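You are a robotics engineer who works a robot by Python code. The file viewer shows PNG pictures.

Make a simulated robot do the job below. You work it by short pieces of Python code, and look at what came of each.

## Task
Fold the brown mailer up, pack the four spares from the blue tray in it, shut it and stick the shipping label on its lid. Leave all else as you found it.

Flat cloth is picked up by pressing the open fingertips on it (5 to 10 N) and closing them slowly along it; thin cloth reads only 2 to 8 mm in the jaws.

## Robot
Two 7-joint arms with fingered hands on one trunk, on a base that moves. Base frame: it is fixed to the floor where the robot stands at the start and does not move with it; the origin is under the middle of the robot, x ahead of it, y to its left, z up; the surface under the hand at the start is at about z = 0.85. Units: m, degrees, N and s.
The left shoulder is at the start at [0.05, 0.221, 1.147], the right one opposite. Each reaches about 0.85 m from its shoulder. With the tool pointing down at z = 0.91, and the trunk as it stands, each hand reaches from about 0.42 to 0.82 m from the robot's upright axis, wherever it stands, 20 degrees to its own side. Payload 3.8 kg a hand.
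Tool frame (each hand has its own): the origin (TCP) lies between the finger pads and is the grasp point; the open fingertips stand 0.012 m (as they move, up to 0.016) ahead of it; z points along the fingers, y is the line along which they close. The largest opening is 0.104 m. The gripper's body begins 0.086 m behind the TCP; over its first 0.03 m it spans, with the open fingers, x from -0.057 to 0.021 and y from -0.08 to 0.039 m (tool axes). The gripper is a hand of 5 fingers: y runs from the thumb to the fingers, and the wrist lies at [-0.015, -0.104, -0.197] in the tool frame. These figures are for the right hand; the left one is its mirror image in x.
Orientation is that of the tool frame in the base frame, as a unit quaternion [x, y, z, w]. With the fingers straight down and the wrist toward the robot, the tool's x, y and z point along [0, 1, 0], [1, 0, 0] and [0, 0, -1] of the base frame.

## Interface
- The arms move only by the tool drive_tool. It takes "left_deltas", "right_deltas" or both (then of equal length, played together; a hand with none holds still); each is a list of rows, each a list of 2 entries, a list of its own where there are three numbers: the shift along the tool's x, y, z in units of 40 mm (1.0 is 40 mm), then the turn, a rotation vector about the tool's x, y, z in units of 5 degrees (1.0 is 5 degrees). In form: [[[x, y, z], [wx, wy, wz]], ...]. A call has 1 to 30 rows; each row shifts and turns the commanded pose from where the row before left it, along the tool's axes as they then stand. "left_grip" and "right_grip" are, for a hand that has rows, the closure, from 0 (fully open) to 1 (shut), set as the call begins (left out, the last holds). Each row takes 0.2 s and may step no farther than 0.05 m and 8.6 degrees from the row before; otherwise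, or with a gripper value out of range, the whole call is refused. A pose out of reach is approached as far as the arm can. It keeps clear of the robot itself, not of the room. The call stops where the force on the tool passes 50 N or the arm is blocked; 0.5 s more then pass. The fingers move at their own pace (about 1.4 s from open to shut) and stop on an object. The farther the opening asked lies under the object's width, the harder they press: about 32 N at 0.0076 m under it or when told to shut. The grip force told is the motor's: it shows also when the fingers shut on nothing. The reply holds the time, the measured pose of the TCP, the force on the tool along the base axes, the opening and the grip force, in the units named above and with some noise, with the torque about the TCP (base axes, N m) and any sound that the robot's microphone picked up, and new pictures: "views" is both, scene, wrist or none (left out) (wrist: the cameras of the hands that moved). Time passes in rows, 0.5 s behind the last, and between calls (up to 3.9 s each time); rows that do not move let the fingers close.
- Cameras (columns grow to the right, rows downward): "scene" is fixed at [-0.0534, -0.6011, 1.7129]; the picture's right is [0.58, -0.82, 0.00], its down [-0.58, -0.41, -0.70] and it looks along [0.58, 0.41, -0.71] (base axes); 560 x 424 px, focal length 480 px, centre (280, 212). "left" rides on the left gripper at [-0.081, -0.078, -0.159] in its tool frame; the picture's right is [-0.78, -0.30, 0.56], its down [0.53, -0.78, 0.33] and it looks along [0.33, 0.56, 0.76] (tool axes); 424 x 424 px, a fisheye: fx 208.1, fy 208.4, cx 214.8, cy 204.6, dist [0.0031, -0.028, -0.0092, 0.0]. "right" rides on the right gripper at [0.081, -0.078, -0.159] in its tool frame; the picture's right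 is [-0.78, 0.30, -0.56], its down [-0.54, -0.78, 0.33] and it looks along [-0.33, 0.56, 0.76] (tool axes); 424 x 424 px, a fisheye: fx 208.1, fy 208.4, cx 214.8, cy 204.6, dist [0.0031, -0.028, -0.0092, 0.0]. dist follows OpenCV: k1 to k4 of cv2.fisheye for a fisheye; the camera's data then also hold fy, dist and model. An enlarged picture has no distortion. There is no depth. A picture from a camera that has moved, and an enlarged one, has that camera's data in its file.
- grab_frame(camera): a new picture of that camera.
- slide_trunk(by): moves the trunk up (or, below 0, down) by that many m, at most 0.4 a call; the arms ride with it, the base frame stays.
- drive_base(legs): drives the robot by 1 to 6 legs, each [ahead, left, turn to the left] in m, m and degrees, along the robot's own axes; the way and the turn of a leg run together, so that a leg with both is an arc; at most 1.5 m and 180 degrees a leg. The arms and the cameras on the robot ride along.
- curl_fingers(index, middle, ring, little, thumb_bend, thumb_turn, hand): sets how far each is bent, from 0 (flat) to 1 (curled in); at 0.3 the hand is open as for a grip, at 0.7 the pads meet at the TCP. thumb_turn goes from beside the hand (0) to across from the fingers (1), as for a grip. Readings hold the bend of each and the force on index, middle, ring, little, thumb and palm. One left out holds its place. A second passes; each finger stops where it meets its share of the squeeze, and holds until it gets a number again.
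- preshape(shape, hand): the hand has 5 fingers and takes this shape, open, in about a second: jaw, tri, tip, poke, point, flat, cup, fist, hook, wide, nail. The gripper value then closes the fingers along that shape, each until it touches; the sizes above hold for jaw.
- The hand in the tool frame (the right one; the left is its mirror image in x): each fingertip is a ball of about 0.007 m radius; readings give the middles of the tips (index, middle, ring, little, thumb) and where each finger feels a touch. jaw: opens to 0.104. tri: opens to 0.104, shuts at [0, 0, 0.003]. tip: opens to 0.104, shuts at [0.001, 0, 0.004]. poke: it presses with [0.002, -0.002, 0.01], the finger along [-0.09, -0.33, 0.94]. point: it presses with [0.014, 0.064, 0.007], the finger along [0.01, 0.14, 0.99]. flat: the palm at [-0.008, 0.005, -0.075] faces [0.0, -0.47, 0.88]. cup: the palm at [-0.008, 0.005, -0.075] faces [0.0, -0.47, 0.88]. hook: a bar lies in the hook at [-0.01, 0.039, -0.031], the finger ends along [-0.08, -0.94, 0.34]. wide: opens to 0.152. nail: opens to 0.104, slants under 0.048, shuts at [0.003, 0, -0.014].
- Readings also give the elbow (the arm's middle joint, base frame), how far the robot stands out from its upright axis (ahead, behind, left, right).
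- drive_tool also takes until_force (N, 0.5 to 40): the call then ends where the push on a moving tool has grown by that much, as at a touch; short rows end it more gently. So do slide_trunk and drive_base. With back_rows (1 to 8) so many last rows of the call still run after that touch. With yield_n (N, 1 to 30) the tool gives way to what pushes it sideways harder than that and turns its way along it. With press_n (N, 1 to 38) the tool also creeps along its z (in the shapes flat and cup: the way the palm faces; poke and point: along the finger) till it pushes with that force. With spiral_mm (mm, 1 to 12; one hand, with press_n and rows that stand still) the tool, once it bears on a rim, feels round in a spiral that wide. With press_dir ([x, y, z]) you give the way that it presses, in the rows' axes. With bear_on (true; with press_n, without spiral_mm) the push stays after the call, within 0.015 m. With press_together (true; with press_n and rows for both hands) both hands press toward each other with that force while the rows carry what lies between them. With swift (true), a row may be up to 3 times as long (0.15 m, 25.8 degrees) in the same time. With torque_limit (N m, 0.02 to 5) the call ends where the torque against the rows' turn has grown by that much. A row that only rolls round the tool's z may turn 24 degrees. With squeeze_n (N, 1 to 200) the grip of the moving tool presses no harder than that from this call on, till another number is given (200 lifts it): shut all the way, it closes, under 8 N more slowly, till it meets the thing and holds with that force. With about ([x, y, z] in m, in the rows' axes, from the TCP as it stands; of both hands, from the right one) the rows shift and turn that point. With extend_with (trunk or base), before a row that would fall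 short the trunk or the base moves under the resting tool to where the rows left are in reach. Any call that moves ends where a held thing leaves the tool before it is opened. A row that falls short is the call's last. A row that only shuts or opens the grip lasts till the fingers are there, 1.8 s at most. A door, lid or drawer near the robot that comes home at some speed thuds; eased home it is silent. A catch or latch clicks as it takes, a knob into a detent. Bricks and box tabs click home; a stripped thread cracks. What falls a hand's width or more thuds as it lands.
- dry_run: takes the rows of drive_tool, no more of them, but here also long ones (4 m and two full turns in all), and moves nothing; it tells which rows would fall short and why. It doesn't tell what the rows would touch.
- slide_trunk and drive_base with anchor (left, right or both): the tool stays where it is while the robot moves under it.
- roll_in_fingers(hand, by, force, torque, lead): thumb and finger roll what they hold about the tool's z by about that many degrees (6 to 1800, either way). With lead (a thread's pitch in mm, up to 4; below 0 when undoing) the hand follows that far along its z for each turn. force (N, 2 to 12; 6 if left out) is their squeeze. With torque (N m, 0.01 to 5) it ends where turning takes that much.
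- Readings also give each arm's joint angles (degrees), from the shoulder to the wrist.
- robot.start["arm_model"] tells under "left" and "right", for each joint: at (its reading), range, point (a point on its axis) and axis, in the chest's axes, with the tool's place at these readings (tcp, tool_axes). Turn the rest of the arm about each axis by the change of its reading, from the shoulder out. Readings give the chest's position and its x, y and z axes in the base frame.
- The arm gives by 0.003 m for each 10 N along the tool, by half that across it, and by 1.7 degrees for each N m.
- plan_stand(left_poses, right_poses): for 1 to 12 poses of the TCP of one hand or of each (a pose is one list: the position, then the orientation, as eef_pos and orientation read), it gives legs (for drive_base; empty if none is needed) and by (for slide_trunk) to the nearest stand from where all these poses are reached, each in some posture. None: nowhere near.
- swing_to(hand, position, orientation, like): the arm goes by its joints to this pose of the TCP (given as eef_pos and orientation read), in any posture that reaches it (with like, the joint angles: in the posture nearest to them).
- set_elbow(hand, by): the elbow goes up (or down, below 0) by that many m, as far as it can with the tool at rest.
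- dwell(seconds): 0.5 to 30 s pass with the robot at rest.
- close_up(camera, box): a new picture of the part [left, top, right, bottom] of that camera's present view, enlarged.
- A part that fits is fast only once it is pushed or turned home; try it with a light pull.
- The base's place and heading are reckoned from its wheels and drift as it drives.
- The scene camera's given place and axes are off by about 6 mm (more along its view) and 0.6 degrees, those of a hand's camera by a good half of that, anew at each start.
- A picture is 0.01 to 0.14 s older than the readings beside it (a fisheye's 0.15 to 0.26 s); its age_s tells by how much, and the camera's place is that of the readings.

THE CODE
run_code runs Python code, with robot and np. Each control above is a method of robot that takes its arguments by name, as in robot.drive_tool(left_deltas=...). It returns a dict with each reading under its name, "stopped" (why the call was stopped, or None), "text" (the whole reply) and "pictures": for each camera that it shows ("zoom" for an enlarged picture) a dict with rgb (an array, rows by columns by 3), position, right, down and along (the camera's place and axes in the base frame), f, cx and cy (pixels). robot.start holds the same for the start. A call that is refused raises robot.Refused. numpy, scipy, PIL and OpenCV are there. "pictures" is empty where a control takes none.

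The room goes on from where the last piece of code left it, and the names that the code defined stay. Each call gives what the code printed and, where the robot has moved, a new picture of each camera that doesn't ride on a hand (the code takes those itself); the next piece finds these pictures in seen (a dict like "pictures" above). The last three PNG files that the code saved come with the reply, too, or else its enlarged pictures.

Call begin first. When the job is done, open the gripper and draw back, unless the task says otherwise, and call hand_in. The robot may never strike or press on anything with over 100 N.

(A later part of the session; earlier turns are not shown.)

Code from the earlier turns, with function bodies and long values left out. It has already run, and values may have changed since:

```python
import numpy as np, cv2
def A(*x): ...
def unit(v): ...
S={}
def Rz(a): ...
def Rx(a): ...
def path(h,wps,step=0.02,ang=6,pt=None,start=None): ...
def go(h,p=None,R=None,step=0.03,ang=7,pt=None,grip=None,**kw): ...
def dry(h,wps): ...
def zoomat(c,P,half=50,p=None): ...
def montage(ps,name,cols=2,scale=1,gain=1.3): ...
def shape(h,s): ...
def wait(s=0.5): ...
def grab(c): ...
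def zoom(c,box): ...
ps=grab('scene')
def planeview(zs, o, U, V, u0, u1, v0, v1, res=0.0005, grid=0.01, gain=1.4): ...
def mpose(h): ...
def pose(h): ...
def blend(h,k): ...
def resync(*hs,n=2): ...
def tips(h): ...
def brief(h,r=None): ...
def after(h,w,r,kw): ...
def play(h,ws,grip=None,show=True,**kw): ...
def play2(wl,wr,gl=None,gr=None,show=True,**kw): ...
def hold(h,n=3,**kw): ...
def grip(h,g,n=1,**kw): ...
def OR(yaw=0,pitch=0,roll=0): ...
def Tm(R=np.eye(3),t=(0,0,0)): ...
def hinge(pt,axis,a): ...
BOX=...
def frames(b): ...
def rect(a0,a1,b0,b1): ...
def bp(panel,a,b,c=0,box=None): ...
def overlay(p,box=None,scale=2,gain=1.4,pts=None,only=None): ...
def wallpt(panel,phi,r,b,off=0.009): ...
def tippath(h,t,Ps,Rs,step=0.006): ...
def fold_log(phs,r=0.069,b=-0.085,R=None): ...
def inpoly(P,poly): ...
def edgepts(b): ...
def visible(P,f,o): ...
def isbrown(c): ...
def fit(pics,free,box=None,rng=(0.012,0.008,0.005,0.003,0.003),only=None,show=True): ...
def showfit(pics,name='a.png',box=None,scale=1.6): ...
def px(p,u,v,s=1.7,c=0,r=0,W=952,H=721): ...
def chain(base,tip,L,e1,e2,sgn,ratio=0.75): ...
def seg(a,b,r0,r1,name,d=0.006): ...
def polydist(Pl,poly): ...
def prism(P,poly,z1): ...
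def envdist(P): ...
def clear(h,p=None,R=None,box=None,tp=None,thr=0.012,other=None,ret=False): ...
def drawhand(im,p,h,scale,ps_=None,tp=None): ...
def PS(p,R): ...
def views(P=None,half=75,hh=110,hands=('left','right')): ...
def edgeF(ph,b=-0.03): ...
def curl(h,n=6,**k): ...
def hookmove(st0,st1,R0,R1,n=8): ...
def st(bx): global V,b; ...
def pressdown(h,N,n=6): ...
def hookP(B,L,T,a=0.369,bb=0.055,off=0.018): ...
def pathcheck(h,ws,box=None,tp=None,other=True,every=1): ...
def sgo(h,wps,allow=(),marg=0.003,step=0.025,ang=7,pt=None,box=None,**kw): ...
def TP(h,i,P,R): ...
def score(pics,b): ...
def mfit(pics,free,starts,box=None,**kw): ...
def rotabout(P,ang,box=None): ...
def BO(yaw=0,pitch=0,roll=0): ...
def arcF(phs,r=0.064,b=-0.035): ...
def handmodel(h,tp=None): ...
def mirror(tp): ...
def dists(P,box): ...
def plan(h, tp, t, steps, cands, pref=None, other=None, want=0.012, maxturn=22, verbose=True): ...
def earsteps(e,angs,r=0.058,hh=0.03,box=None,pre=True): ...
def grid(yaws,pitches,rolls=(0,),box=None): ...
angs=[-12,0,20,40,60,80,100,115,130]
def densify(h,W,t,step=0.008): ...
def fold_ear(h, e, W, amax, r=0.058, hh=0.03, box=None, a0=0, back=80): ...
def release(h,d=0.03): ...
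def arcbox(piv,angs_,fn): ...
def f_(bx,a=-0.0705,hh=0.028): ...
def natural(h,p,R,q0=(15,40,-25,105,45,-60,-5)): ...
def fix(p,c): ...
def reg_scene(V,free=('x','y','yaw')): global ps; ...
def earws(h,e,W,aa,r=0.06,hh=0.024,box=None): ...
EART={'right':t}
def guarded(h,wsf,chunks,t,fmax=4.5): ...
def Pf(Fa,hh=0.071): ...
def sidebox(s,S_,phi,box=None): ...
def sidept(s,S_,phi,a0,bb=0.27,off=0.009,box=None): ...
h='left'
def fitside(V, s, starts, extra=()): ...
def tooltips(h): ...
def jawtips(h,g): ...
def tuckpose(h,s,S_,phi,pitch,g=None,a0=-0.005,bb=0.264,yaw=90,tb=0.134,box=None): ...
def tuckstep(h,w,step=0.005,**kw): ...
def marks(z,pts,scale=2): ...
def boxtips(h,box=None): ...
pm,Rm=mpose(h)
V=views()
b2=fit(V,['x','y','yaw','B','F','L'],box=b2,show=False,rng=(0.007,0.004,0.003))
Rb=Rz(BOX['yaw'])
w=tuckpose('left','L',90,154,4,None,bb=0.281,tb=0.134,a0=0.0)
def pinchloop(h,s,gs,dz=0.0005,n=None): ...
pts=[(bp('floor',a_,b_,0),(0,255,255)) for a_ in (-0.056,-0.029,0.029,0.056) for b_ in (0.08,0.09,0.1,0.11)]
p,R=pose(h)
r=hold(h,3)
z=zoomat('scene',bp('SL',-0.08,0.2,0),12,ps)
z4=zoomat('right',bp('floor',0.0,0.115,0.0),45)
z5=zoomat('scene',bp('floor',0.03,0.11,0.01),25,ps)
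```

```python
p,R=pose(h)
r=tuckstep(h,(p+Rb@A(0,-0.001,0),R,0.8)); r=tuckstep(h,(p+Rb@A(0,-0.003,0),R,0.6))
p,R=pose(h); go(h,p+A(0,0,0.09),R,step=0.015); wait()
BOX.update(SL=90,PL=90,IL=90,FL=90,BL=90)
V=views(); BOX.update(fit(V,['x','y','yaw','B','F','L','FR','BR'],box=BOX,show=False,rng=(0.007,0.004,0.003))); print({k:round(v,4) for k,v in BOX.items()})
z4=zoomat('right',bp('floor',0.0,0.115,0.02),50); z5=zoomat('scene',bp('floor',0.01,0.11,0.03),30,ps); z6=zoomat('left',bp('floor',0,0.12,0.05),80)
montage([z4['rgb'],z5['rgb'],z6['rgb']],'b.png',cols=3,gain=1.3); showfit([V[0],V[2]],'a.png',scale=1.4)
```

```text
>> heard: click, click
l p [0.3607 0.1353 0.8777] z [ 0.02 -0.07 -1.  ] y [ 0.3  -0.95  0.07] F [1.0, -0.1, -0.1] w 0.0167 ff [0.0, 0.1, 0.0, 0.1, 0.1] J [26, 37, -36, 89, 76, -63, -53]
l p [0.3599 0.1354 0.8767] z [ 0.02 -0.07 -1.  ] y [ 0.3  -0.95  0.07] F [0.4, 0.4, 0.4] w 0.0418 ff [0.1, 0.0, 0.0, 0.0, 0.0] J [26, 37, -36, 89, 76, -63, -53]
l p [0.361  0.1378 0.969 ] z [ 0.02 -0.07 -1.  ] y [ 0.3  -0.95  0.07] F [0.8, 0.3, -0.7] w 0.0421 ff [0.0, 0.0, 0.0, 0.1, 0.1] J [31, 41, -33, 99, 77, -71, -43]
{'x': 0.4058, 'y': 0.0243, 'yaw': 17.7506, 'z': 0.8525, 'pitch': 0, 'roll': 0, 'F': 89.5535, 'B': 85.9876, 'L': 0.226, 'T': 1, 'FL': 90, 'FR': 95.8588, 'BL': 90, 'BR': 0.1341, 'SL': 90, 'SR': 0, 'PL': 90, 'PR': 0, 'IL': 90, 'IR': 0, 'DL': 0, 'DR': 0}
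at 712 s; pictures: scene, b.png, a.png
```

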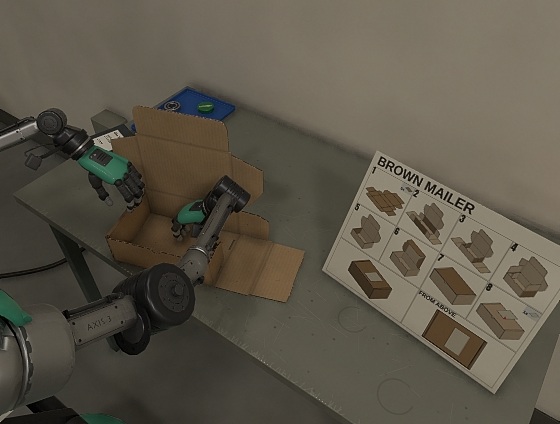

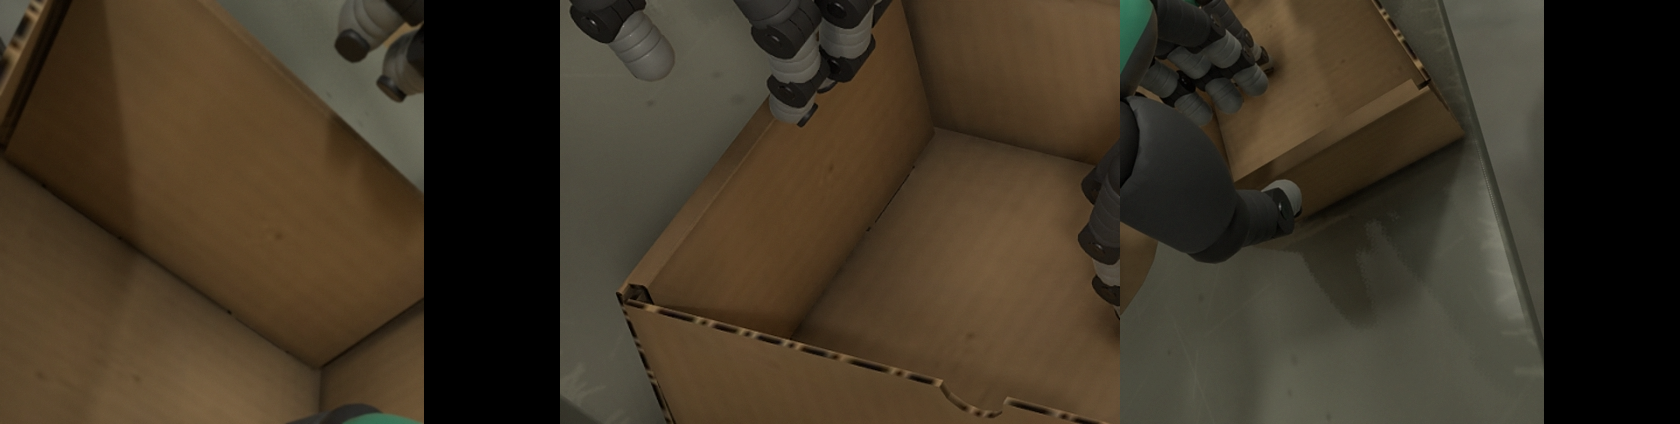

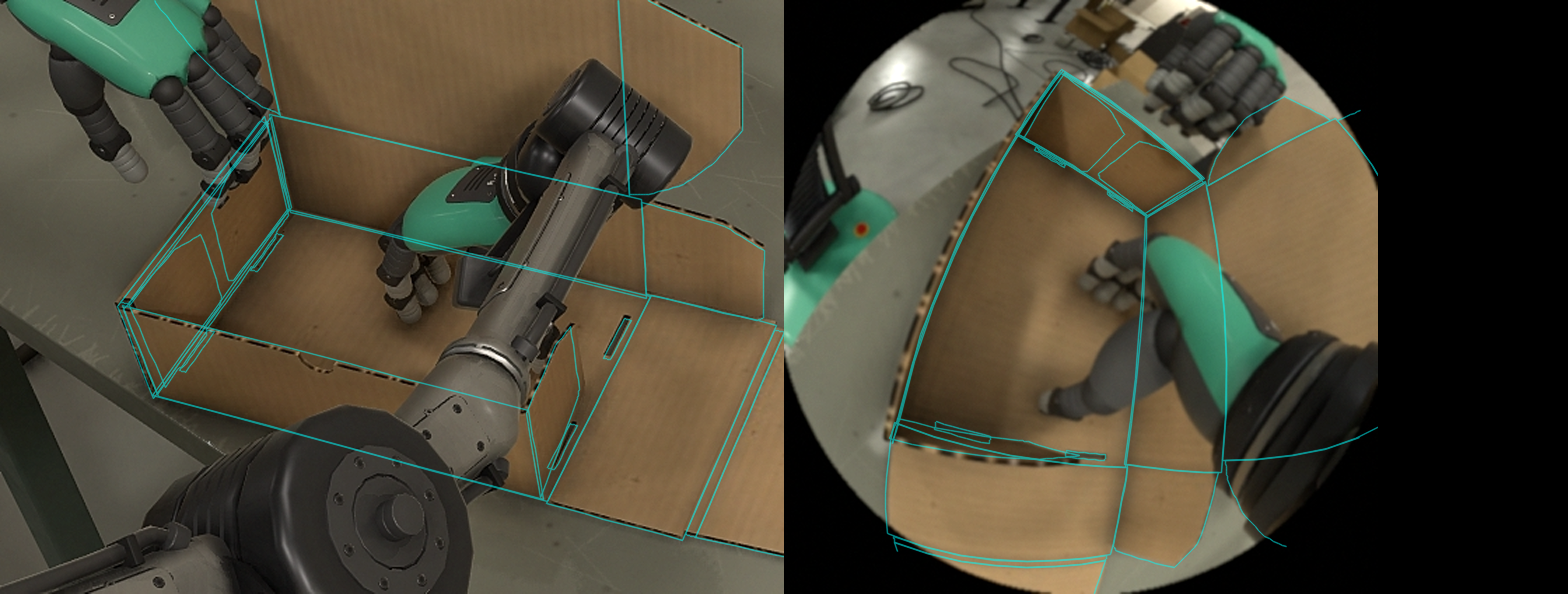

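```python
release('right',0.0)
p,R=pose('right')
sgo('right',[(p+Rb@A(-0.005,0.005,0.05),R),(p+Rb@A(-0.02,0.0,0.115),R),(A(0.29,-0.22,1.02),OR(70,10))],allow=('floor','table'),step=0.025)
Rb=Rz(BOX['yaw'])
pg=bp('floor',-0.005,0.1218,0.04); Rg=BO(-90,2)
tuckstep('left',(pg+A(0,0,0.06),Rg,0.65),step=0.015)
sgo('left',[(pg,Rg)],step=0.012)
r=grip('left',1.0,n=3,squeeze_n=14); hold('left',2)
T0=Tm(Rz(BOX['yaw']),(BOX['x'],BOX['y'],BOX['z']))
def carried(x,y,yaw,dz=0):
    T1=Tm(Rz(yaw),(x,y,BOX['z']+dz)); D=T1@np.linalg.inv(T0); return (D@np.r_[pg,1])[:3],D[:3,:3]@Rg
wp=[carried(0.406,0.028,y_,0.0005) for y_ in np.linspace(BOX['yaw'],-17.5,8)[1:]]
print(dry('left',wp))
```

```text
r p [ 0.2906 -0.2232  1.0186] z [ 0.06  0.17 -0.98] y [0.34 0.92 0.18] F [0.3, -0.1, 0.2] w 0.0776 ff [0.0, 0.0, 0.1, 0.0, 0.1] J [4, 60, -5, 116, 95, -67, -49]
l p [0.3616 0.1387 0.9528] z [ 0.01 -0.03 -1.  ] y [ 0.31 -0.95  0.03] F [-0.5, -0.7, 0.1] w 0.0365 ff [0.0, 0.0, 0.1, 0.1, 0.1] J [31, 41, -34, 98, 75, -71, -43]
l p [0.3633 0.1404 0.8912] z [ 0.01 -0.03 -1.  ] y [ 0.31 -0.95  0.03] F [0.4, 0.0, 0.5] w 0.0365 ff [0.1, 0.0, 0.0, 0.1, 0.0] J [28, 38, -36, 91, 74, -65, -50]
l p [0.3648 0.141  0.8906] z [ 0.01 -0.03 -1.  ] y [ 0.31 -0.95  0.04] F [-0.3, -0.7, 0.4] w 0.0067 ff [6.9, 2.9, 2.8, 0.1, 12.6] J [28, 38, -36, 91, 74, -65, -50]
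l p [0.3648 0.1411 0.8906] z [ 0.01 -0.03 -1.  ] y [ 0.31 -0.95  0.04] F [0.2, -0.1, 0.6] w 0.0067 ff [7.0, 2.8, 2.9, 0.3, 12.8] J [28, 38, -36, 91, 74, -65, -50]
every row is in reach
left fingertips at the last pose, as now bent (base frame): [[0.43, 0.136, 0.89], [0.446, 0.132, 0.891], [0.461, 0.128, 0.893], [0.476, 0.125, 0.906], [0.44, 0.154, 0.89]]
at 724 s; pictures: scene
```

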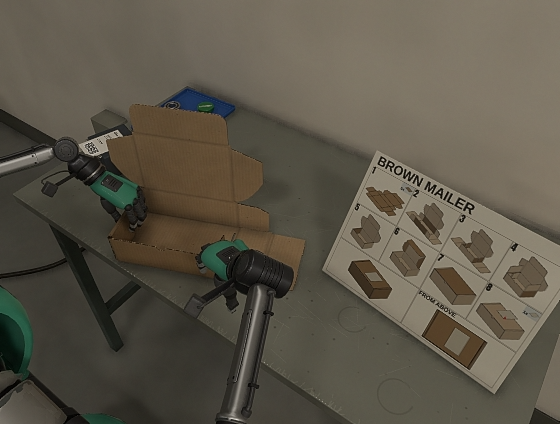

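```python
V=views(); BOX.update(mfit(V,['x','y','yaw'],[{'yaw':22,'x':0.417},{'yaw':25,'x':0.422},{'yaw':19,'x':0.41}]))
pg,Rg=pose('left'); T0=Tm(Rz(BOX['yaw']),(BOX['x'],BOX['y'],BOX['z']))
x0,y0,w0=BOX['x'],BOX['y'],BOX['yaw']
wp=[carried(x0+(0.406-x0)*s,y0+(0.028-y0)*s,w0+(-17.5-w0)*s,0.0005) for s in np.linspace(0,1,9)[1:]]
play('left',path('left',wp,step=0.006,ang=2.5)); wait()
BOX.update(x=0.406,y=0.028,yaw=-17.5)
V=views(); BOX.update(mfit(V,['x','y','yaw'],[{},{'yaw':-13,'x':0.415},{'yaw':-10,'x':0.422},{'yaw':-21,'x':0.40}])); showfit(V,'a.png',scale=1.4)
```

```text
mfit {'x': 0.4159, 'y': 0.0288, 'yaw': 22.8} [405, 411, 407]
l p [0.4386 0.1461 0.8921] z [-0.01 -0.03 -1.  ] y [-0.39 -0.92  0.03] F [-0.6, -0.4, -0.6] w 0.0053 ff [8.6, 2.4, 2.0, 0.1, 13.0] J [61, 12, -45, 28, 81, -91, -108]
mfit {'x': 0.4139, 'y': 0.026, 'yaw': -13.3} [452, 442, 441, 441]
at 730 s; pictures: scene, a.png
```

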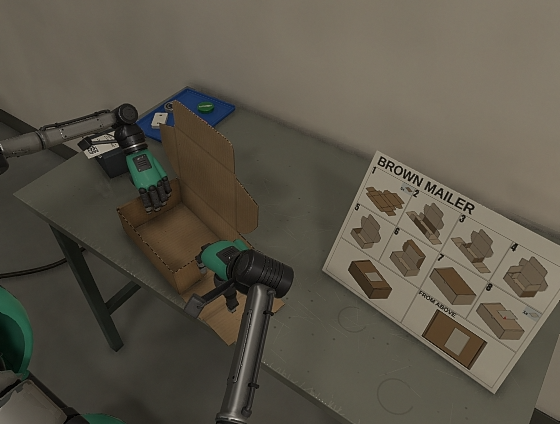

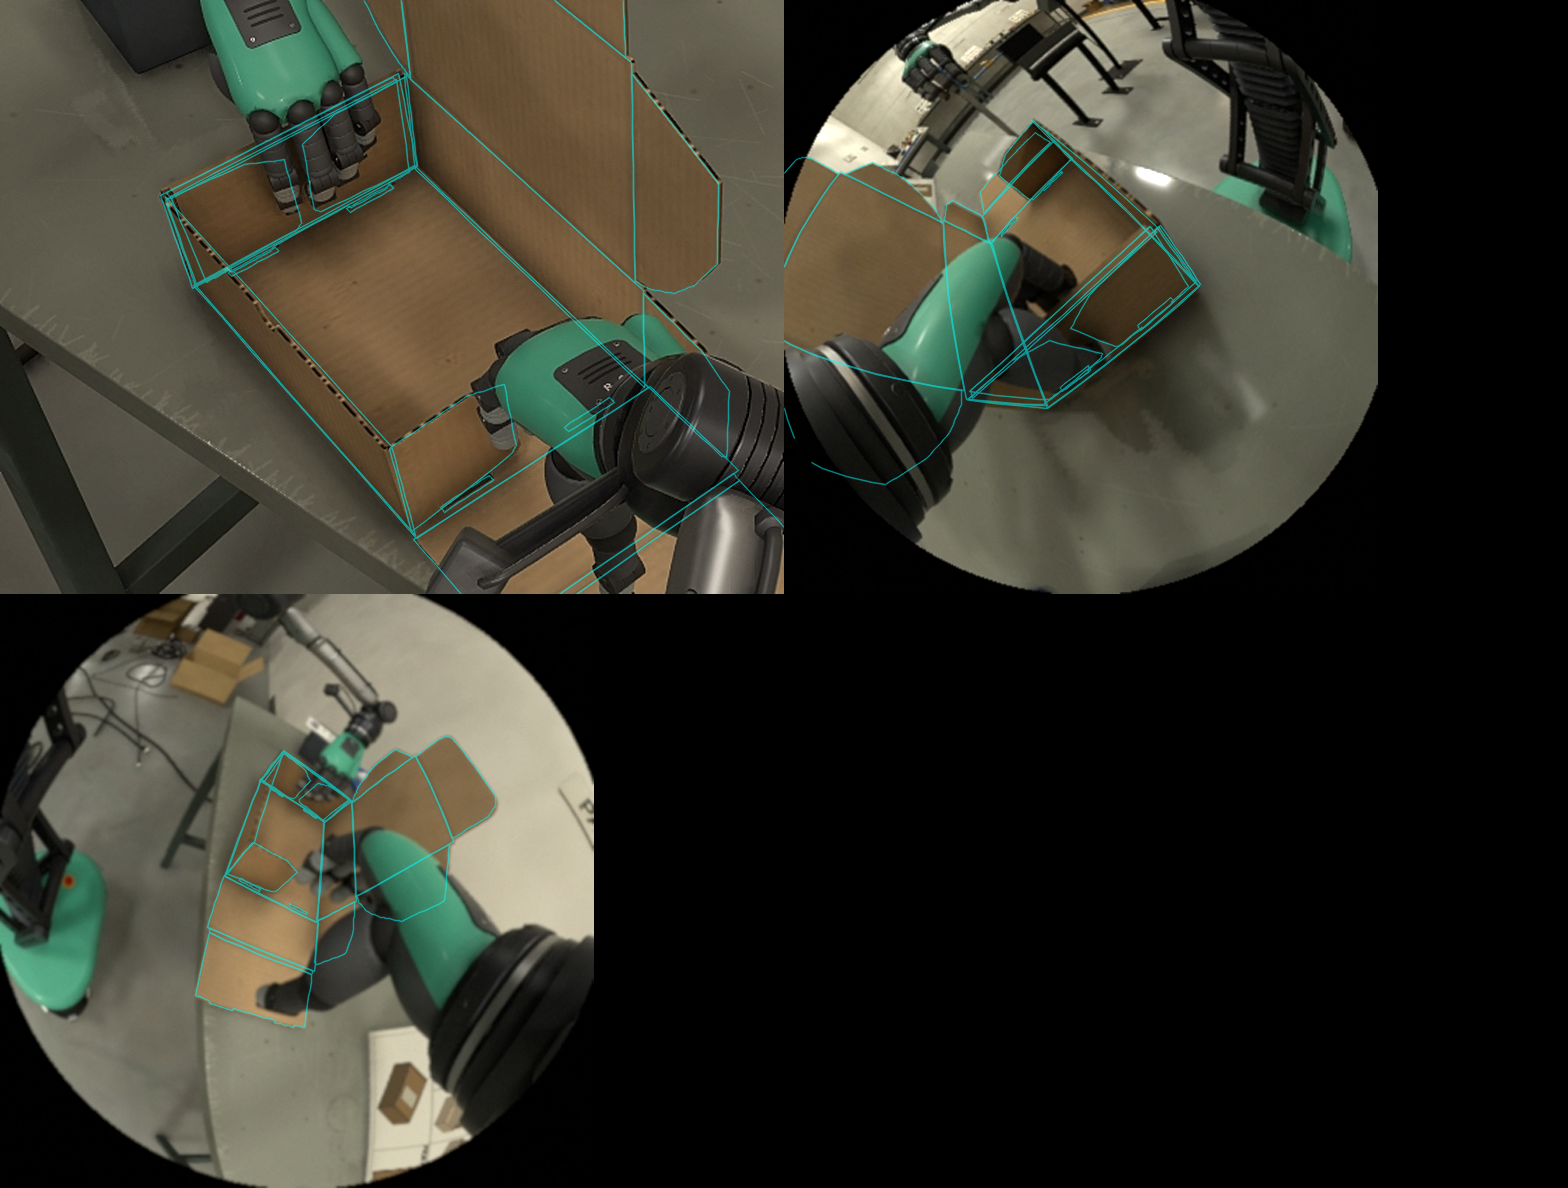

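```python
p,R=pose('left'); go('left',p+A(-0.031,0,0),R,step=0.005); wait()
p,R=pose('left'); tuckstep('left',(p,R,0.8),squeeze_n=200); tuckstep('left',(p,R,0.65))
go('left',p+A(0,0,0.075),R,step=0.015); wait()
BOX['x']-=0.03
V=views(); BOX.update(mfit(V,['x','y','yaw','F','B','L','FR','BR'],[{},{'yaw':-10,'x':0.39},{'yaw':-17,'x':0.378}])); showfit(V,'a.png',scale=1.4)
Rb=Rz(BOX['yaw']); print(np.round(sidept('R',0,0,-0.06,bb=0.268),3))
for a0,b0 in [(0.012,0.044),(0.012,0.035),(0.012,0.02)]:
    P=bp('floor',a0,b0,0.0125); print(a0,b0,clear('left',P,BO(-80,0),tp=jawtips('left',0.25),box=sidebox('R',90,90),thr=0.03)); 
print(dry('left',[(bp('floor',0.012,0.04,0.11),BO(-80,0)),(bp('floor',0.012,0.04,-0.002),BO(-80,0))]))
```

```text
l p [0.4064 0.1456 0.8929] z [-0.02 -0.03 -1.  ] y [-0.38 -0.92  0.04] F [0.2, 0.1, -0.4] w 0.0052 ff [8.6, 2.5, 1.8, 0.0, 12.8] J [51, 21, -43, 50, 82, -92, -98]
l p [0.4064 0.1457 0.893 ] z [-0.02 -0.03 -1.  ] y [-0.39 -0.92  0.04] F [-0.3, -0.2, 0.2] w 0.0187 ff [0.0, 0.0, 0.1, 0.1, 0.1] J [51, 21, -43, 50, 82, -92, -99]
l p [0.4064 0.1457 0.893 ] z [-0.02 -0.03 -1.  ] y [-0.39 -0.92  0.04] F [-0.5, -0.1, 0.0] w 0.033 ff [0.0, 0.0, 0.1, 0.0, 0.0] J [51, 21, -43, 50, 82, -92, -99]
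l p [0.4077 0.146  0.9656] z [-0.01 -0.03 -1.  ] y [-0.38 -0.92  0.03] F [0.6, -0.1, 0.3] w 0.0329 ff [0.1, 0.0, 0.1, 0.0, 0.0] J [54, 25, -42, 61, 86, -97, -89]
mfit {'x': 0.3814, 'y': 0.025, 'yaw': -13.1, 'F': 89.1, 'B': 86.0, 'L': -0.4, 'FR': 95.8, 'BR': 1.4} [482, 477, 475]
[ 0.262 -0.222  0.844]
0.012 0.044 table:idx3 4,mid3 4,th3 5,ring3 8 | floor:idx3 1,mid3 1,th3 2,ring3 5 | B:lit3 12,lit2 13,lit1 15,palm 23 | L:lit1 18,palm 18,lit2 21 | BL:th3 24,th2 24,th1 28 | FL:th3 24,th2 24,th1 28 | SL:th3 26,th2 26 | PL:th1 26,th2 29 | IL:th3 20,th2 20,th1 24 | DL:wrist 20
0.012 0.035 table:idx3 4,mid3 4,th3 5,ring3 8 | floor:idx3 1,mid3 1,th3 2,ring3 5 | B:lit3 12,lit2 13,lit1 15,palm 23 | L:lit1 18,palm 18,lit2 21,wrist 26 | IL:th3 29,th2 29 | DL:wrist 20 | IR:mid1 23,mid2 28,ring1 30
0.012 0.02 table:idx3 4,mid3 4,th3 5,ring3 8 | floor:idx3 1,mid3 1,th3 2,ring3 5 | B:lit3 12,lit2 13,lit1 15,palm 23 | L:lit1 18,palm 18,lit2 21,wrist 21 | T:wrist 30 | DL:wrist 20 | IR:mid1 11,ring1 17,idx1 18,ring2 22
every row is in reach
left fingertips at the last pose, as now bent (base frame): [[0.396, 0.036, 0.846], [0.413, 0.035, 0.846], [0.429, 0.034, 0.85], [0.444, 0.031, 0.862], [0.405, 0.087, 0.847]]
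at 736 s; pictures: scene, a.png
```

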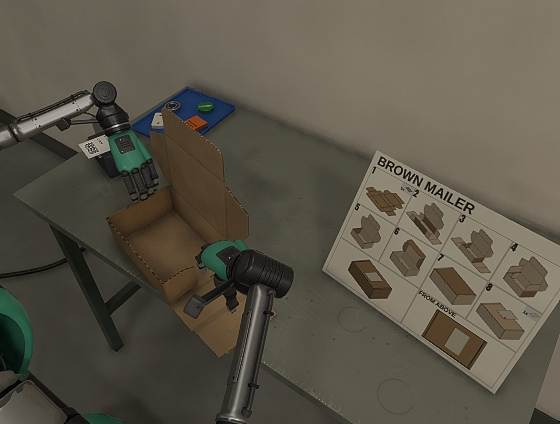

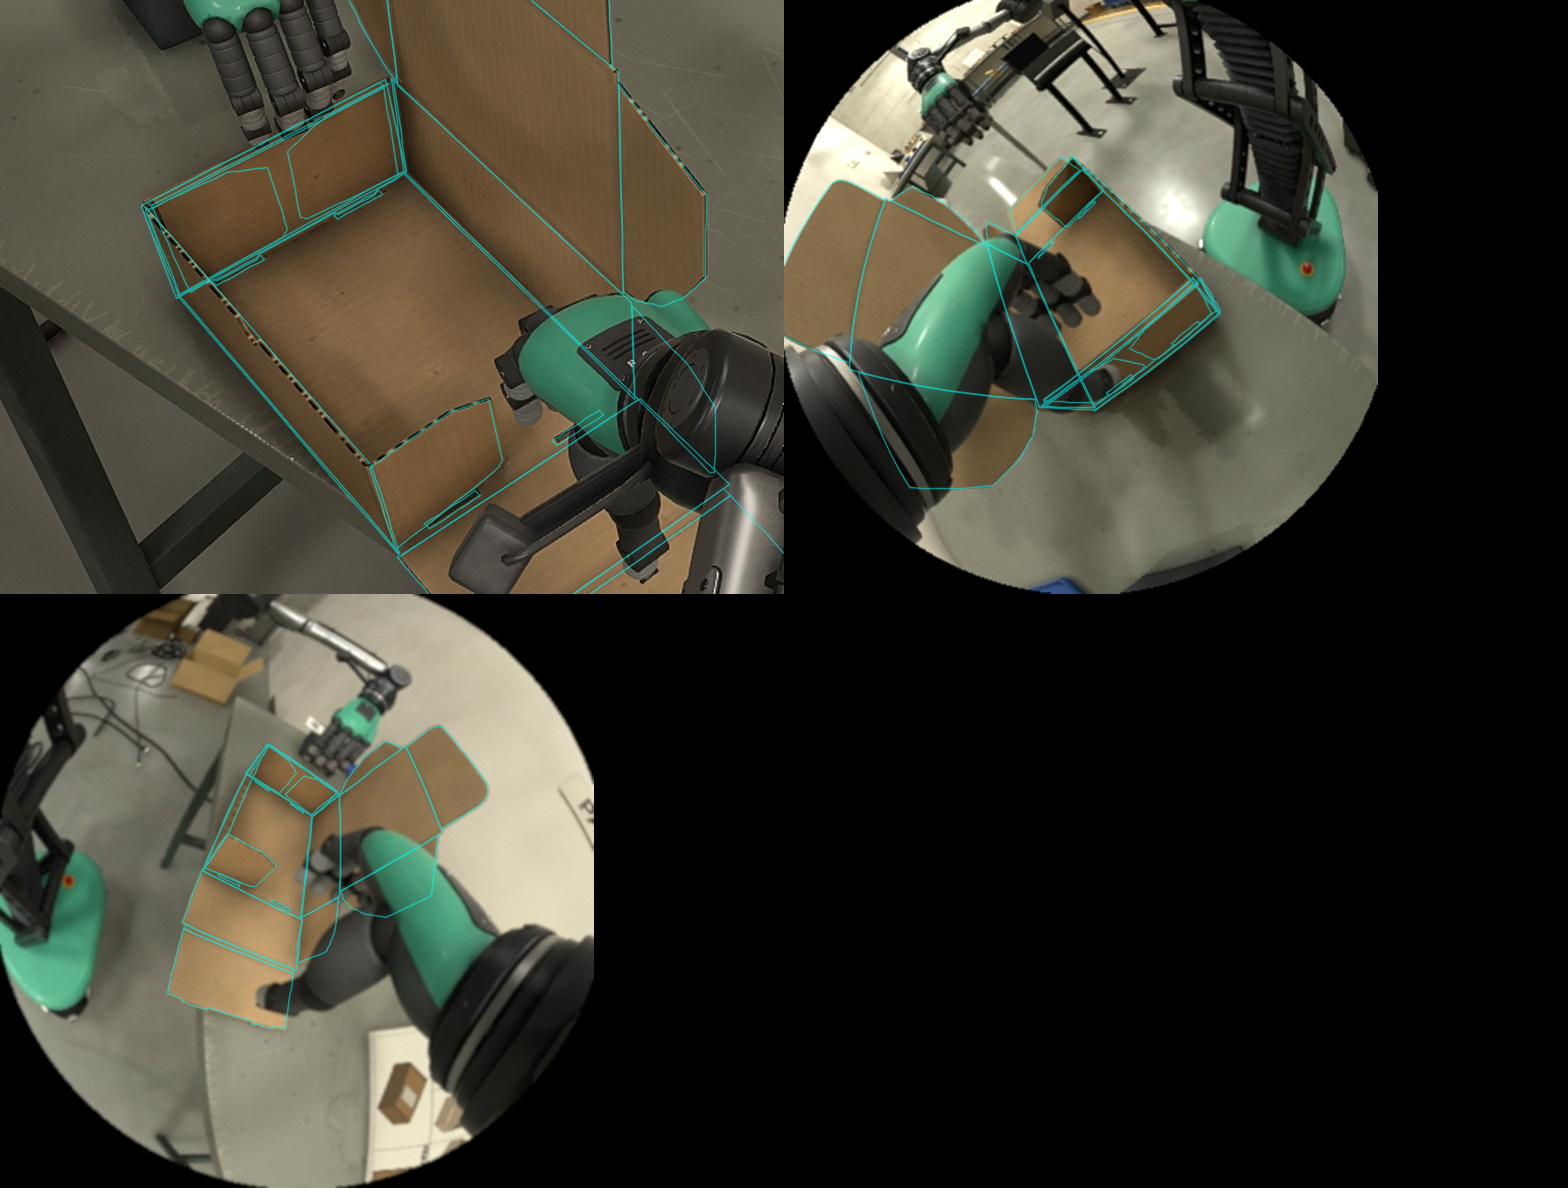

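```python
p,R=pose('left'); go('left',p+A(0,0,0.005),R,show=False); grip('left',0.25)
P=bp('floor',0.010,0.044,0.0125)
sgo('left',[(P+A(0,0,0.105),BO(-80,0)),(P+A(0,0,0.02),BO(-80,0)),(P+A(0,0,0.001),BO(-80,0))],allow=('floor','table'),step=0.015)
pressdown('left',22)
h='right'; shape(h,'point'); hold(h,3); tr_=A(S['right_fingertips'][0]); EART['right']=tr_; print(tr_,S['right_bend'])
V=views(); BOX.update(mfit(V,['x','y','yaw','F','B','L','FR','BR'],[{}])); Rb=Rz(BOX['yaw'])
candsR=grid(range(30,111,10),range(0,41,10),(-15,0,15))
W=plan(h,None,tr_,earsteps('BR',angs,0.06,0.024),candsR,pref=lambda c: ((c[0]-75)/40)**2*0.2+((c[1]-15)/30)**2*0.2+(c[2]/15)**2*0.1,other=pose('left'))
p0,R0=W[0]
pre=p0+Rb@A(-0.008,-0.04,0.0); dz=0.04
wp=[(pre+A(-0.05,0.0,0.10),R0),(pre+A(-0.04,0,dz),R0),(pre+A(0,0,dz),R0),(p0+A(0,0,0.008),R0),(p0,R0)]
ws=path(h,wp,0.01,7); best=pathcheck(h,ws,None)
print({n:(round(v[0]*1000),v[1],v[2]) for n,v in best.items() if v[0]<0.04},len(ws)); print(dry(h,wp+W[1:]))
```

```text
l p [0.4079 0.145  0.9721] z [-0.02 -0.03 -1.  ] y [-0.38 -0.92  0.04] F [0.8, -0.1, 0.5] w 0.08 ff [0.1, 0.0, 0.0, 0.1, 0.0] J [54, 25, -42, 61, 86, -98, -89]
l p [0.4029 0.065  0.8659] z [-0. -0. -1.] y [-0.06 -1.    0.  ] F [0.2, -0.1, 0.5] w 0.0801 ff [0.1, 0.0, 0.0, 0.0, 0.1] J [43, 19, -44, 63, 75, -75, -73]
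l p [0.4037 0.0638 0.8635] z [ 0.01 -0.01 -1.  ] y [-0.06 -1.    0.01] F [-1.2, 1.0, 20.5] w 0.0761 ff [0.0, 11.1, 0.0, 0.0, 9.6] J [43, 18, -44, 62, 75, -74, -74]
r p [ 0.2904 -0.2212  1.0171] z [ 0.06  0.17 -0.98] y [0.34 0.93 0.18] F [-0.8, -0.2, -0.1] w 0.0 ff [0.0, 0.0, 0.0, 0.0, 0.1] J [4, 59, -6, 115, 95, -68, -49]
[0.0142 0.0621 0.0008] [0.29, 1.0, 1.0, 1.0, 0.99, 0.87]
mfit {'x': 0.3822, 'y': 0.0249, 'yaw': -13.0, 'F': 88.1, 'B': 86.7, 'L': -1.3, 'FR': 95.2, 'BR': -0.2} [435]
0 (80, 20, 0) 0.1 {'BR': (11, 'idx1')}
1 (80, 30, 0) 0.7 {'BR': (9, 'idx1')}
2 (80, 30, 0) 0.1 {}
3 (80, 20, 0) 0.0 {}
4 (80, 20, 0) 0.0 {}
5 (80, 20, 0) 0.0 {}
6 (80, 20, 0) 0.0 {}
7 (80, 20, 0) 0.0 {}
8 (80, 20, 0) 0.0 {}
{'table': (17, 'idx3', 29), 'BR': (7, 'idx3', 25), 'SR': (22, 'idx3', 29), 'PR': (30, 'th3', 29), 'IR': (23, 'th2', 29)} 30
every row is in reach
right fingertips at the last pose, as now bent (base frame): [[0.391, -0.069, 0.879], [0.38, -0.157, 0.909], [0.392, -0.166, 0.913], [0.402, -0.173, 0.917], [0.372, -0.103, 0.894]]
at 746 s; pictures: scene, 973_zoom.png
```

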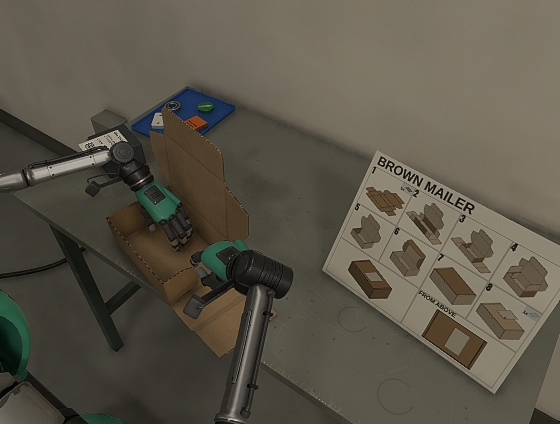

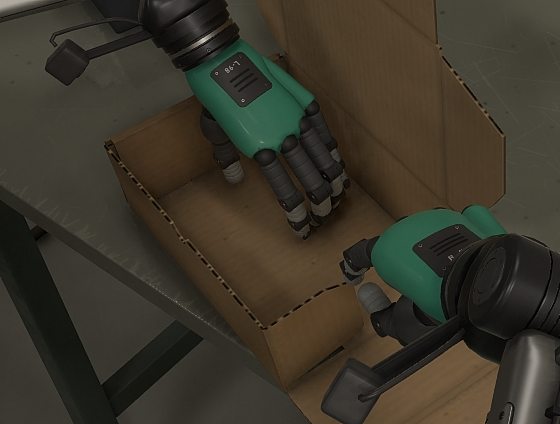

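```python
sgo(h,wp,step=0.018)
bx=dict(BOX)
ok=guarded(h,lambda aa: earws(h,'BR',W,aa,box=bx),[[0,10,20],[30,40,50,60],[70,80,90,100],[110,120,130]],tr_,fmax=3)
if ok:
    guarded(h,lambda aa: earws(h,'BR',W,aa,box=bx),[[135],[120,100,80,70]],tr_)
    V=views(); BOX.update(mfit(V,['BR','F','FR','B','L'],[{'BR':85},{'BR':95},{'BR':102}]))
else: V=views()
showfit(V,'a.png',scale=1.4)
```

```text
r p [ 0.4303 -0.2326  0.8519] z [ 0.14  0.32 -0.94] y [0.36 0.86 0.35] F [0.0, -0.8, 1.3] w 0.0 ff [0.1, 0.0, 0.0, 0.0, 0.1] J [30, 30, -19, 56, 94, -68, -88]
    20 F [0.8, 0.1, -0.5] ff [1.2, 0.0, 0.0, 0.0, 0.0, 0.0] J [21, 30, -14, 59, 104, -68, -96]
    60 F [-0.9, -0.4, -0.1] ff [1.0, 0.1, 0.1, 0.0, 0.0, 0.1] J [14, 36, -18, 80, 93, -60, -77]
    100 F [-1.0, -0.8, 1.1] ff [0.8, 0.1, 0.1, 0.1, 0.0, 0.0] J [14, 34, -21, 83, 89, -57, -73]
    130 F [0.1, -0.6, 0.2] ff [1.1, 0.1, 0.0, 0.1, 0.0, 0.0] J [18, 30, -24, 80, 86, -56, -71]
    135 F [-1.0, -0.2, 0.0] ff [1.1, 0.1, 0.1, 0.1, 0.1, 0.0] J [18, 29, -24, 80, 86, -56, -71]
    70 F [-0.3, 0.0, 0.7] ff [0.0, 0.0, 0.0, 0.1, 0.1, 0.0] J [13, 35, -18, 81, 92, -60, -76]
mfit {'BR': 94.1, 'F': 88.6, 'FR': 94.5, 'B': 85.7, 'L': 0.4} [474, 474, 474]
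at 761 s; pictures: scene, a.png
```

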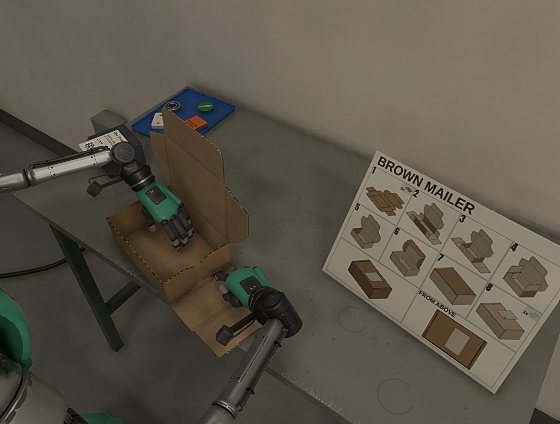

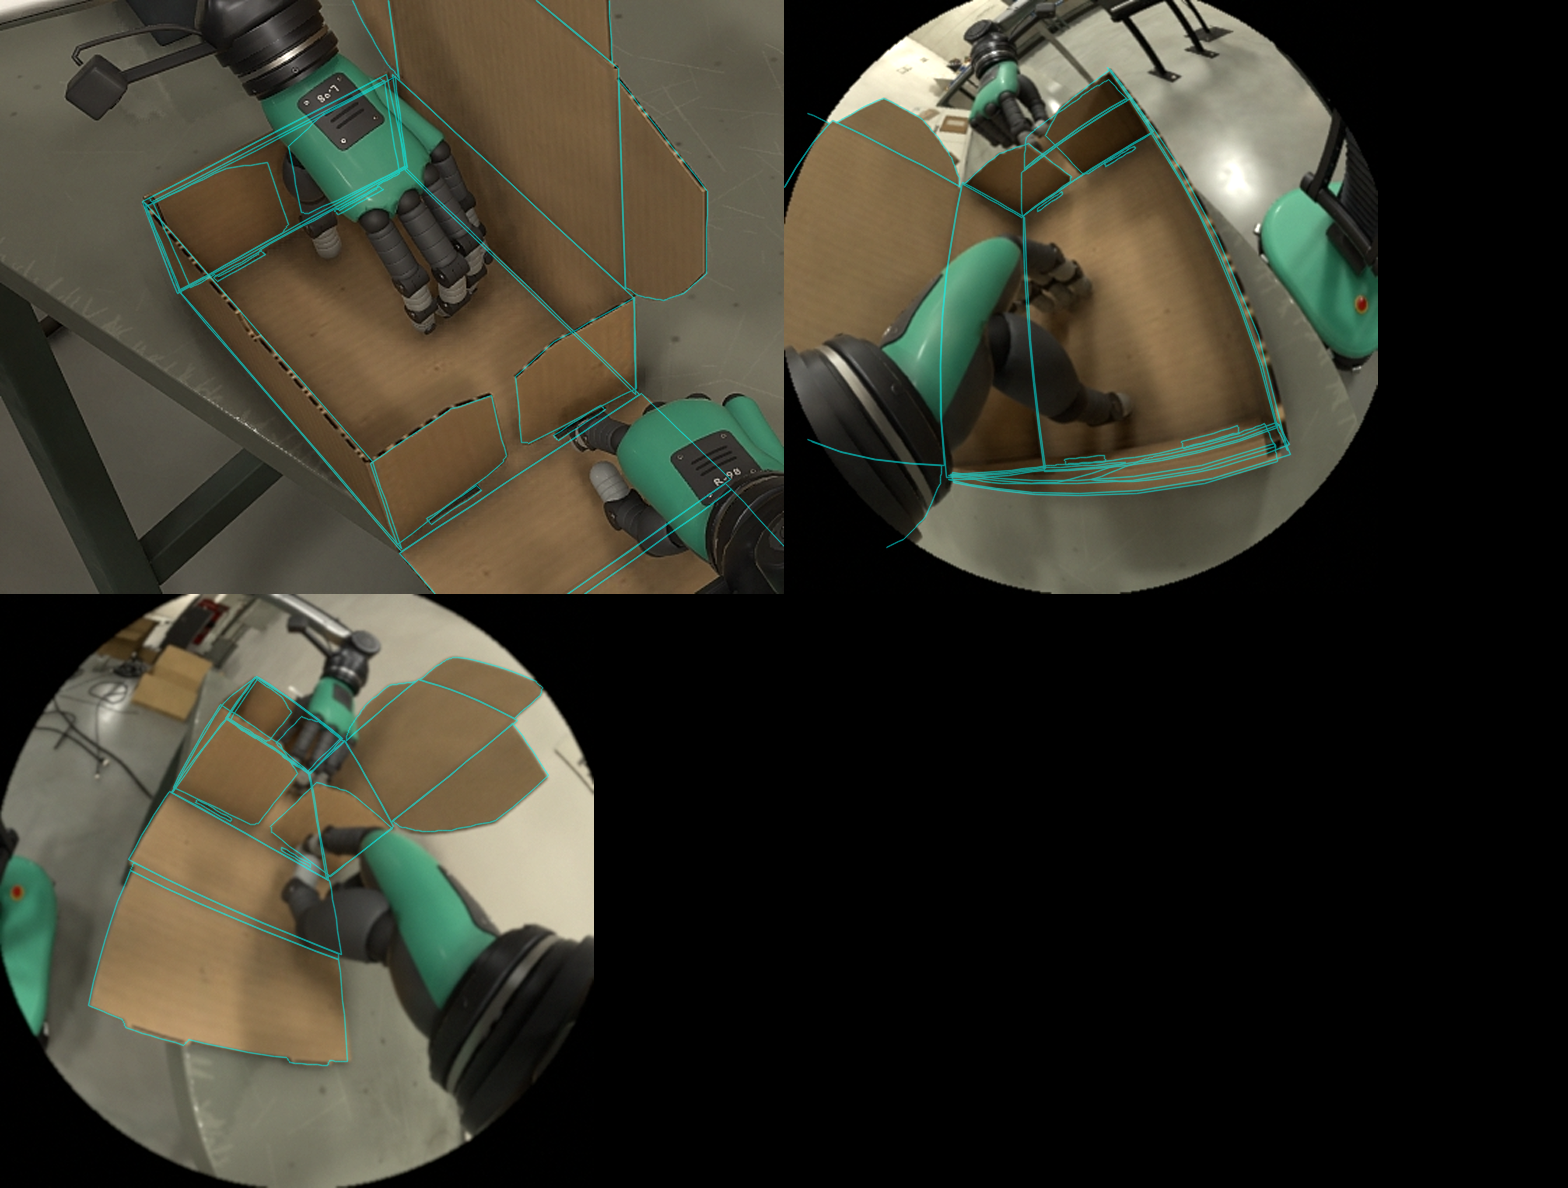

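```python
seq=[(0,0,-0.06),(9,3,-0.06),(24,6,-0.058),(45,10,-0.055),(62,12,-0.05),(78,14,-0.045),(90,25,-0.04),(90,58,-0.035),(90,85,-0.03)]
al={'IR':['idx3','idx2']}
steps=[(sidept('R',0,0,-0.06,bb=0.268,off=0.024),sidebox('R',0,0),{})]+[(sidept('R',*q,bb=0.268 if i<1 else 0.264),sidebox('R',q[0],q[1]),al) for i,q in enumerate(seq[1:])]
candsR=grid(range(10,101,10),range(10,91,10),(-30,-15,0,15,30))
W=plan('right',None,tr_,steps,candsR,pref=lambda c: ((c[0]-60)/40)**2*0.2+((c[1]-45)/40)**2*0.2+(c[2]/15)**2*0.1,other=pose('left'),want=0.008)
p0,R0=W[0]; back=unit(-R0[:,2]*A(1,1,0)); p,R=pose(h)
wp=[(p+Rb@A(0,-0.015,0.05),R),(p+Rb@A(-0.05,-0.05,0.07),BO(65,35)),(p0+back*0.05+A(0,0,0.13),R0),(p0+back*0.05,R0),(p0,R0)]
print(np.round(p0,3)); print(dry(h,wp+W[1:]))
ws=path(h,wp,0.01,7); best=pathcheck(h,ws,None)
print({n:(round(v[0]*1000),v[1],v[2]) for n,v in best.items() if v[0]<0.03},len(ws))
```

```text
0 (40, 70, 0) 0.1 {}
1 (50, 70, 0) 0.1 {}
2 (60, 60, 0) 0.0 {}
3 (60, 50, 0) 0.0 {}
4 (60, 40, 0) 0.0 {}
5 (60, 40, 0) 0.0 {}
6 (60, 40, 0) 0.0 {}
7 (60, 30, 0) 0.0 {}
8 (60, 20, 0) 0.1 {}
[ 0.25  -0.245  0.77 ]
every row is in reach
right fingertips at the last pose, as now bent (base frame): [[0.337, -0.037, 0.951], [0.297, -0.115, 0.981], [0.306, -0.127, 0.985], [0.313, -0.138, 0.989], [0.308, -0.062, 0.965]]
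{'table': (20, 'idx3', 42), 'BR': (27, 'idx3', 0), 'SR': (28, 'idx3', 0), 'IR': (10, 'idx2', 42)} 43
at 761 s; pictures: scene
```

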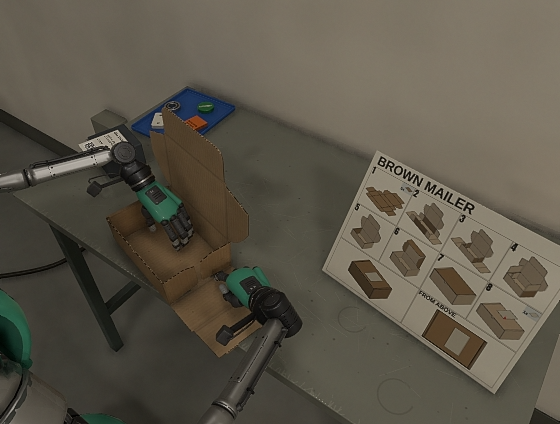

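```python
Rs_=[BO(45,60),BO(50,60),BO(60,50),BO(60,50),BO(60,50),BO(60,45),BO(60,40),BO(60,30),BO(60,20)]
W=[(s[0]-R@tr_,R) for s,R in zip(steps,Rs_)]
print([clear(h,w[0],w[1],box=s[1],thr=0.006) for w,s in zip(W,steps)])
p0,R0=W[0]; back=unit(-R0[:,2]*A(1,1,0)); p,R=pose(h)
wp=[(p+Rb@A(0,-0.015,0.05),R),(p+Rb@A(-0.05,-0.05,0.07),BO(65,35)),(p0+back*0.05+A(0,0,0.13),R0),(p0+back*0.05,R0),(p0,R0)]
sgo(h,wp,step=0.02)
for k in range(1,9):
    play(h,path(h,[W[k]],step=0.008,pt=tr_))
    if max(S[h+'_finger forces'])>5: print('force',k); break
V=views(); b2=fitside(V,'R',[(90,85),(90,60)],extra=('F','B')); showfit(V,'a.png',box=b2,scale=1.4)
```

```text
['IR:idx2 5', 'IR:idx2 -5,idx3 -5', 'IR:idx2 -2,idx3 -2', 'IR:idx3 1,idx2 6', 'IR:idx3 1', 'IR:idx3 1', 'IR:idx3 2', 'IR:idx3 1', 'IR:idx3 1']
r p [ 0.2419 -0.2504  0.7752] z [ 0.74  0.45 -0.5 ] y [0.43 0.26 0.87] F [0.5, 0.3, 0.7] w 0.0001 ff [0.1, 0.0, 0.1, 0.1, 0.0] J [-17, 7, 19, 64, 133, -71, -136]
r p [ 0.2453 -0.2509  0.8154] z [ 0.69  0.52 -0.5 ] y [0.4  0.3  0.87] F [-0.2, 0.0, -1.5] w 0.096 ff [0.6, 0.0, 0.0, 0.1, 0.0] J [-20, 11, 17, 74, 133, -69, -128]
r p [ 0.2515 -0.2471  0.8593] z [ 0.52  0.56 -0.65] y [0.44 0.47 0.76] F [-0.8, -0.2, -0.1] w 0.0 ff [0.8, 0.0, 0.0, 0.1, 0.1] J [-24, 22, 14, 90, 124, -61, -110]
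r p [ 0.2612 -0.2186  0.9041] z [ 0.52  0.56 -0.64] y [0.44 0.47 0.77] F [-0.5, -1.0, -0.5] w 0.0959 ff [1.1, 0.1, 0.0, 0.0, 0.0] J [-27, 23, 12, 102, 122, -54, -103]
r p [ 0.2755 -0.1869  0.9292] z [ 0.52  0.56 -0.64] y [0.44 0.47 0.77] F [0.0, -0.7, -0.9] w 0.0959 ff [0.8, 0.0, 0.1, 0.0, 0.1] J [-26, 23, 9, 108, 118, -48, -98]
r p [ 0.285  -0.1531  0.9451] z [ 0.48  0.52 -0.7 ] y [0.48 0.52 0.71] F [-0.3, -1.1, -0.8] w 0.0 ff [0.9, 0.0, 0.0, 0.1, 0.0] J [-25, 29, 2, 115, 108, -37, -85]
r p [ 0.2963 -0.1175  0.9512] z [ 0.44  0.47 -0.76] y [0.52 0.56 0.65] F [-1.2, -1.5, 0.3] w 0.096 ff [1.9, 0.0, 0.0, 0.0, 0.1] J [-19, 37, -8, 119, 93, -27, -65]
r p [ 0.304  -0.0972  0.9437] z [ 0.34  0.37 -0.86] y [0.59 0.63 0.51] F [0.2, -1.1, 1.8] w 0.0001 ff [1.8, 0.0, 0.0, 0.0, 0.1] J [-12, 38, -15, 120, 64, -32, -35]
r p [ 0.3077 -0.0872  0.9297] z [ 0.24  0.25 -0.94] y [0.64 0.69 0.35] F [-0.6, 0.8, 2.1] w 0.0961 ff [2.1, 0.1, 0.1, 0.0, 0.0] J [-5, 34, -19, 119, 50, -45, -23]
side 91.3 80.9 {'F': 88.6, 'B': 85.6} [410, 410]
at 781 s; pictures: scene, a.png
```

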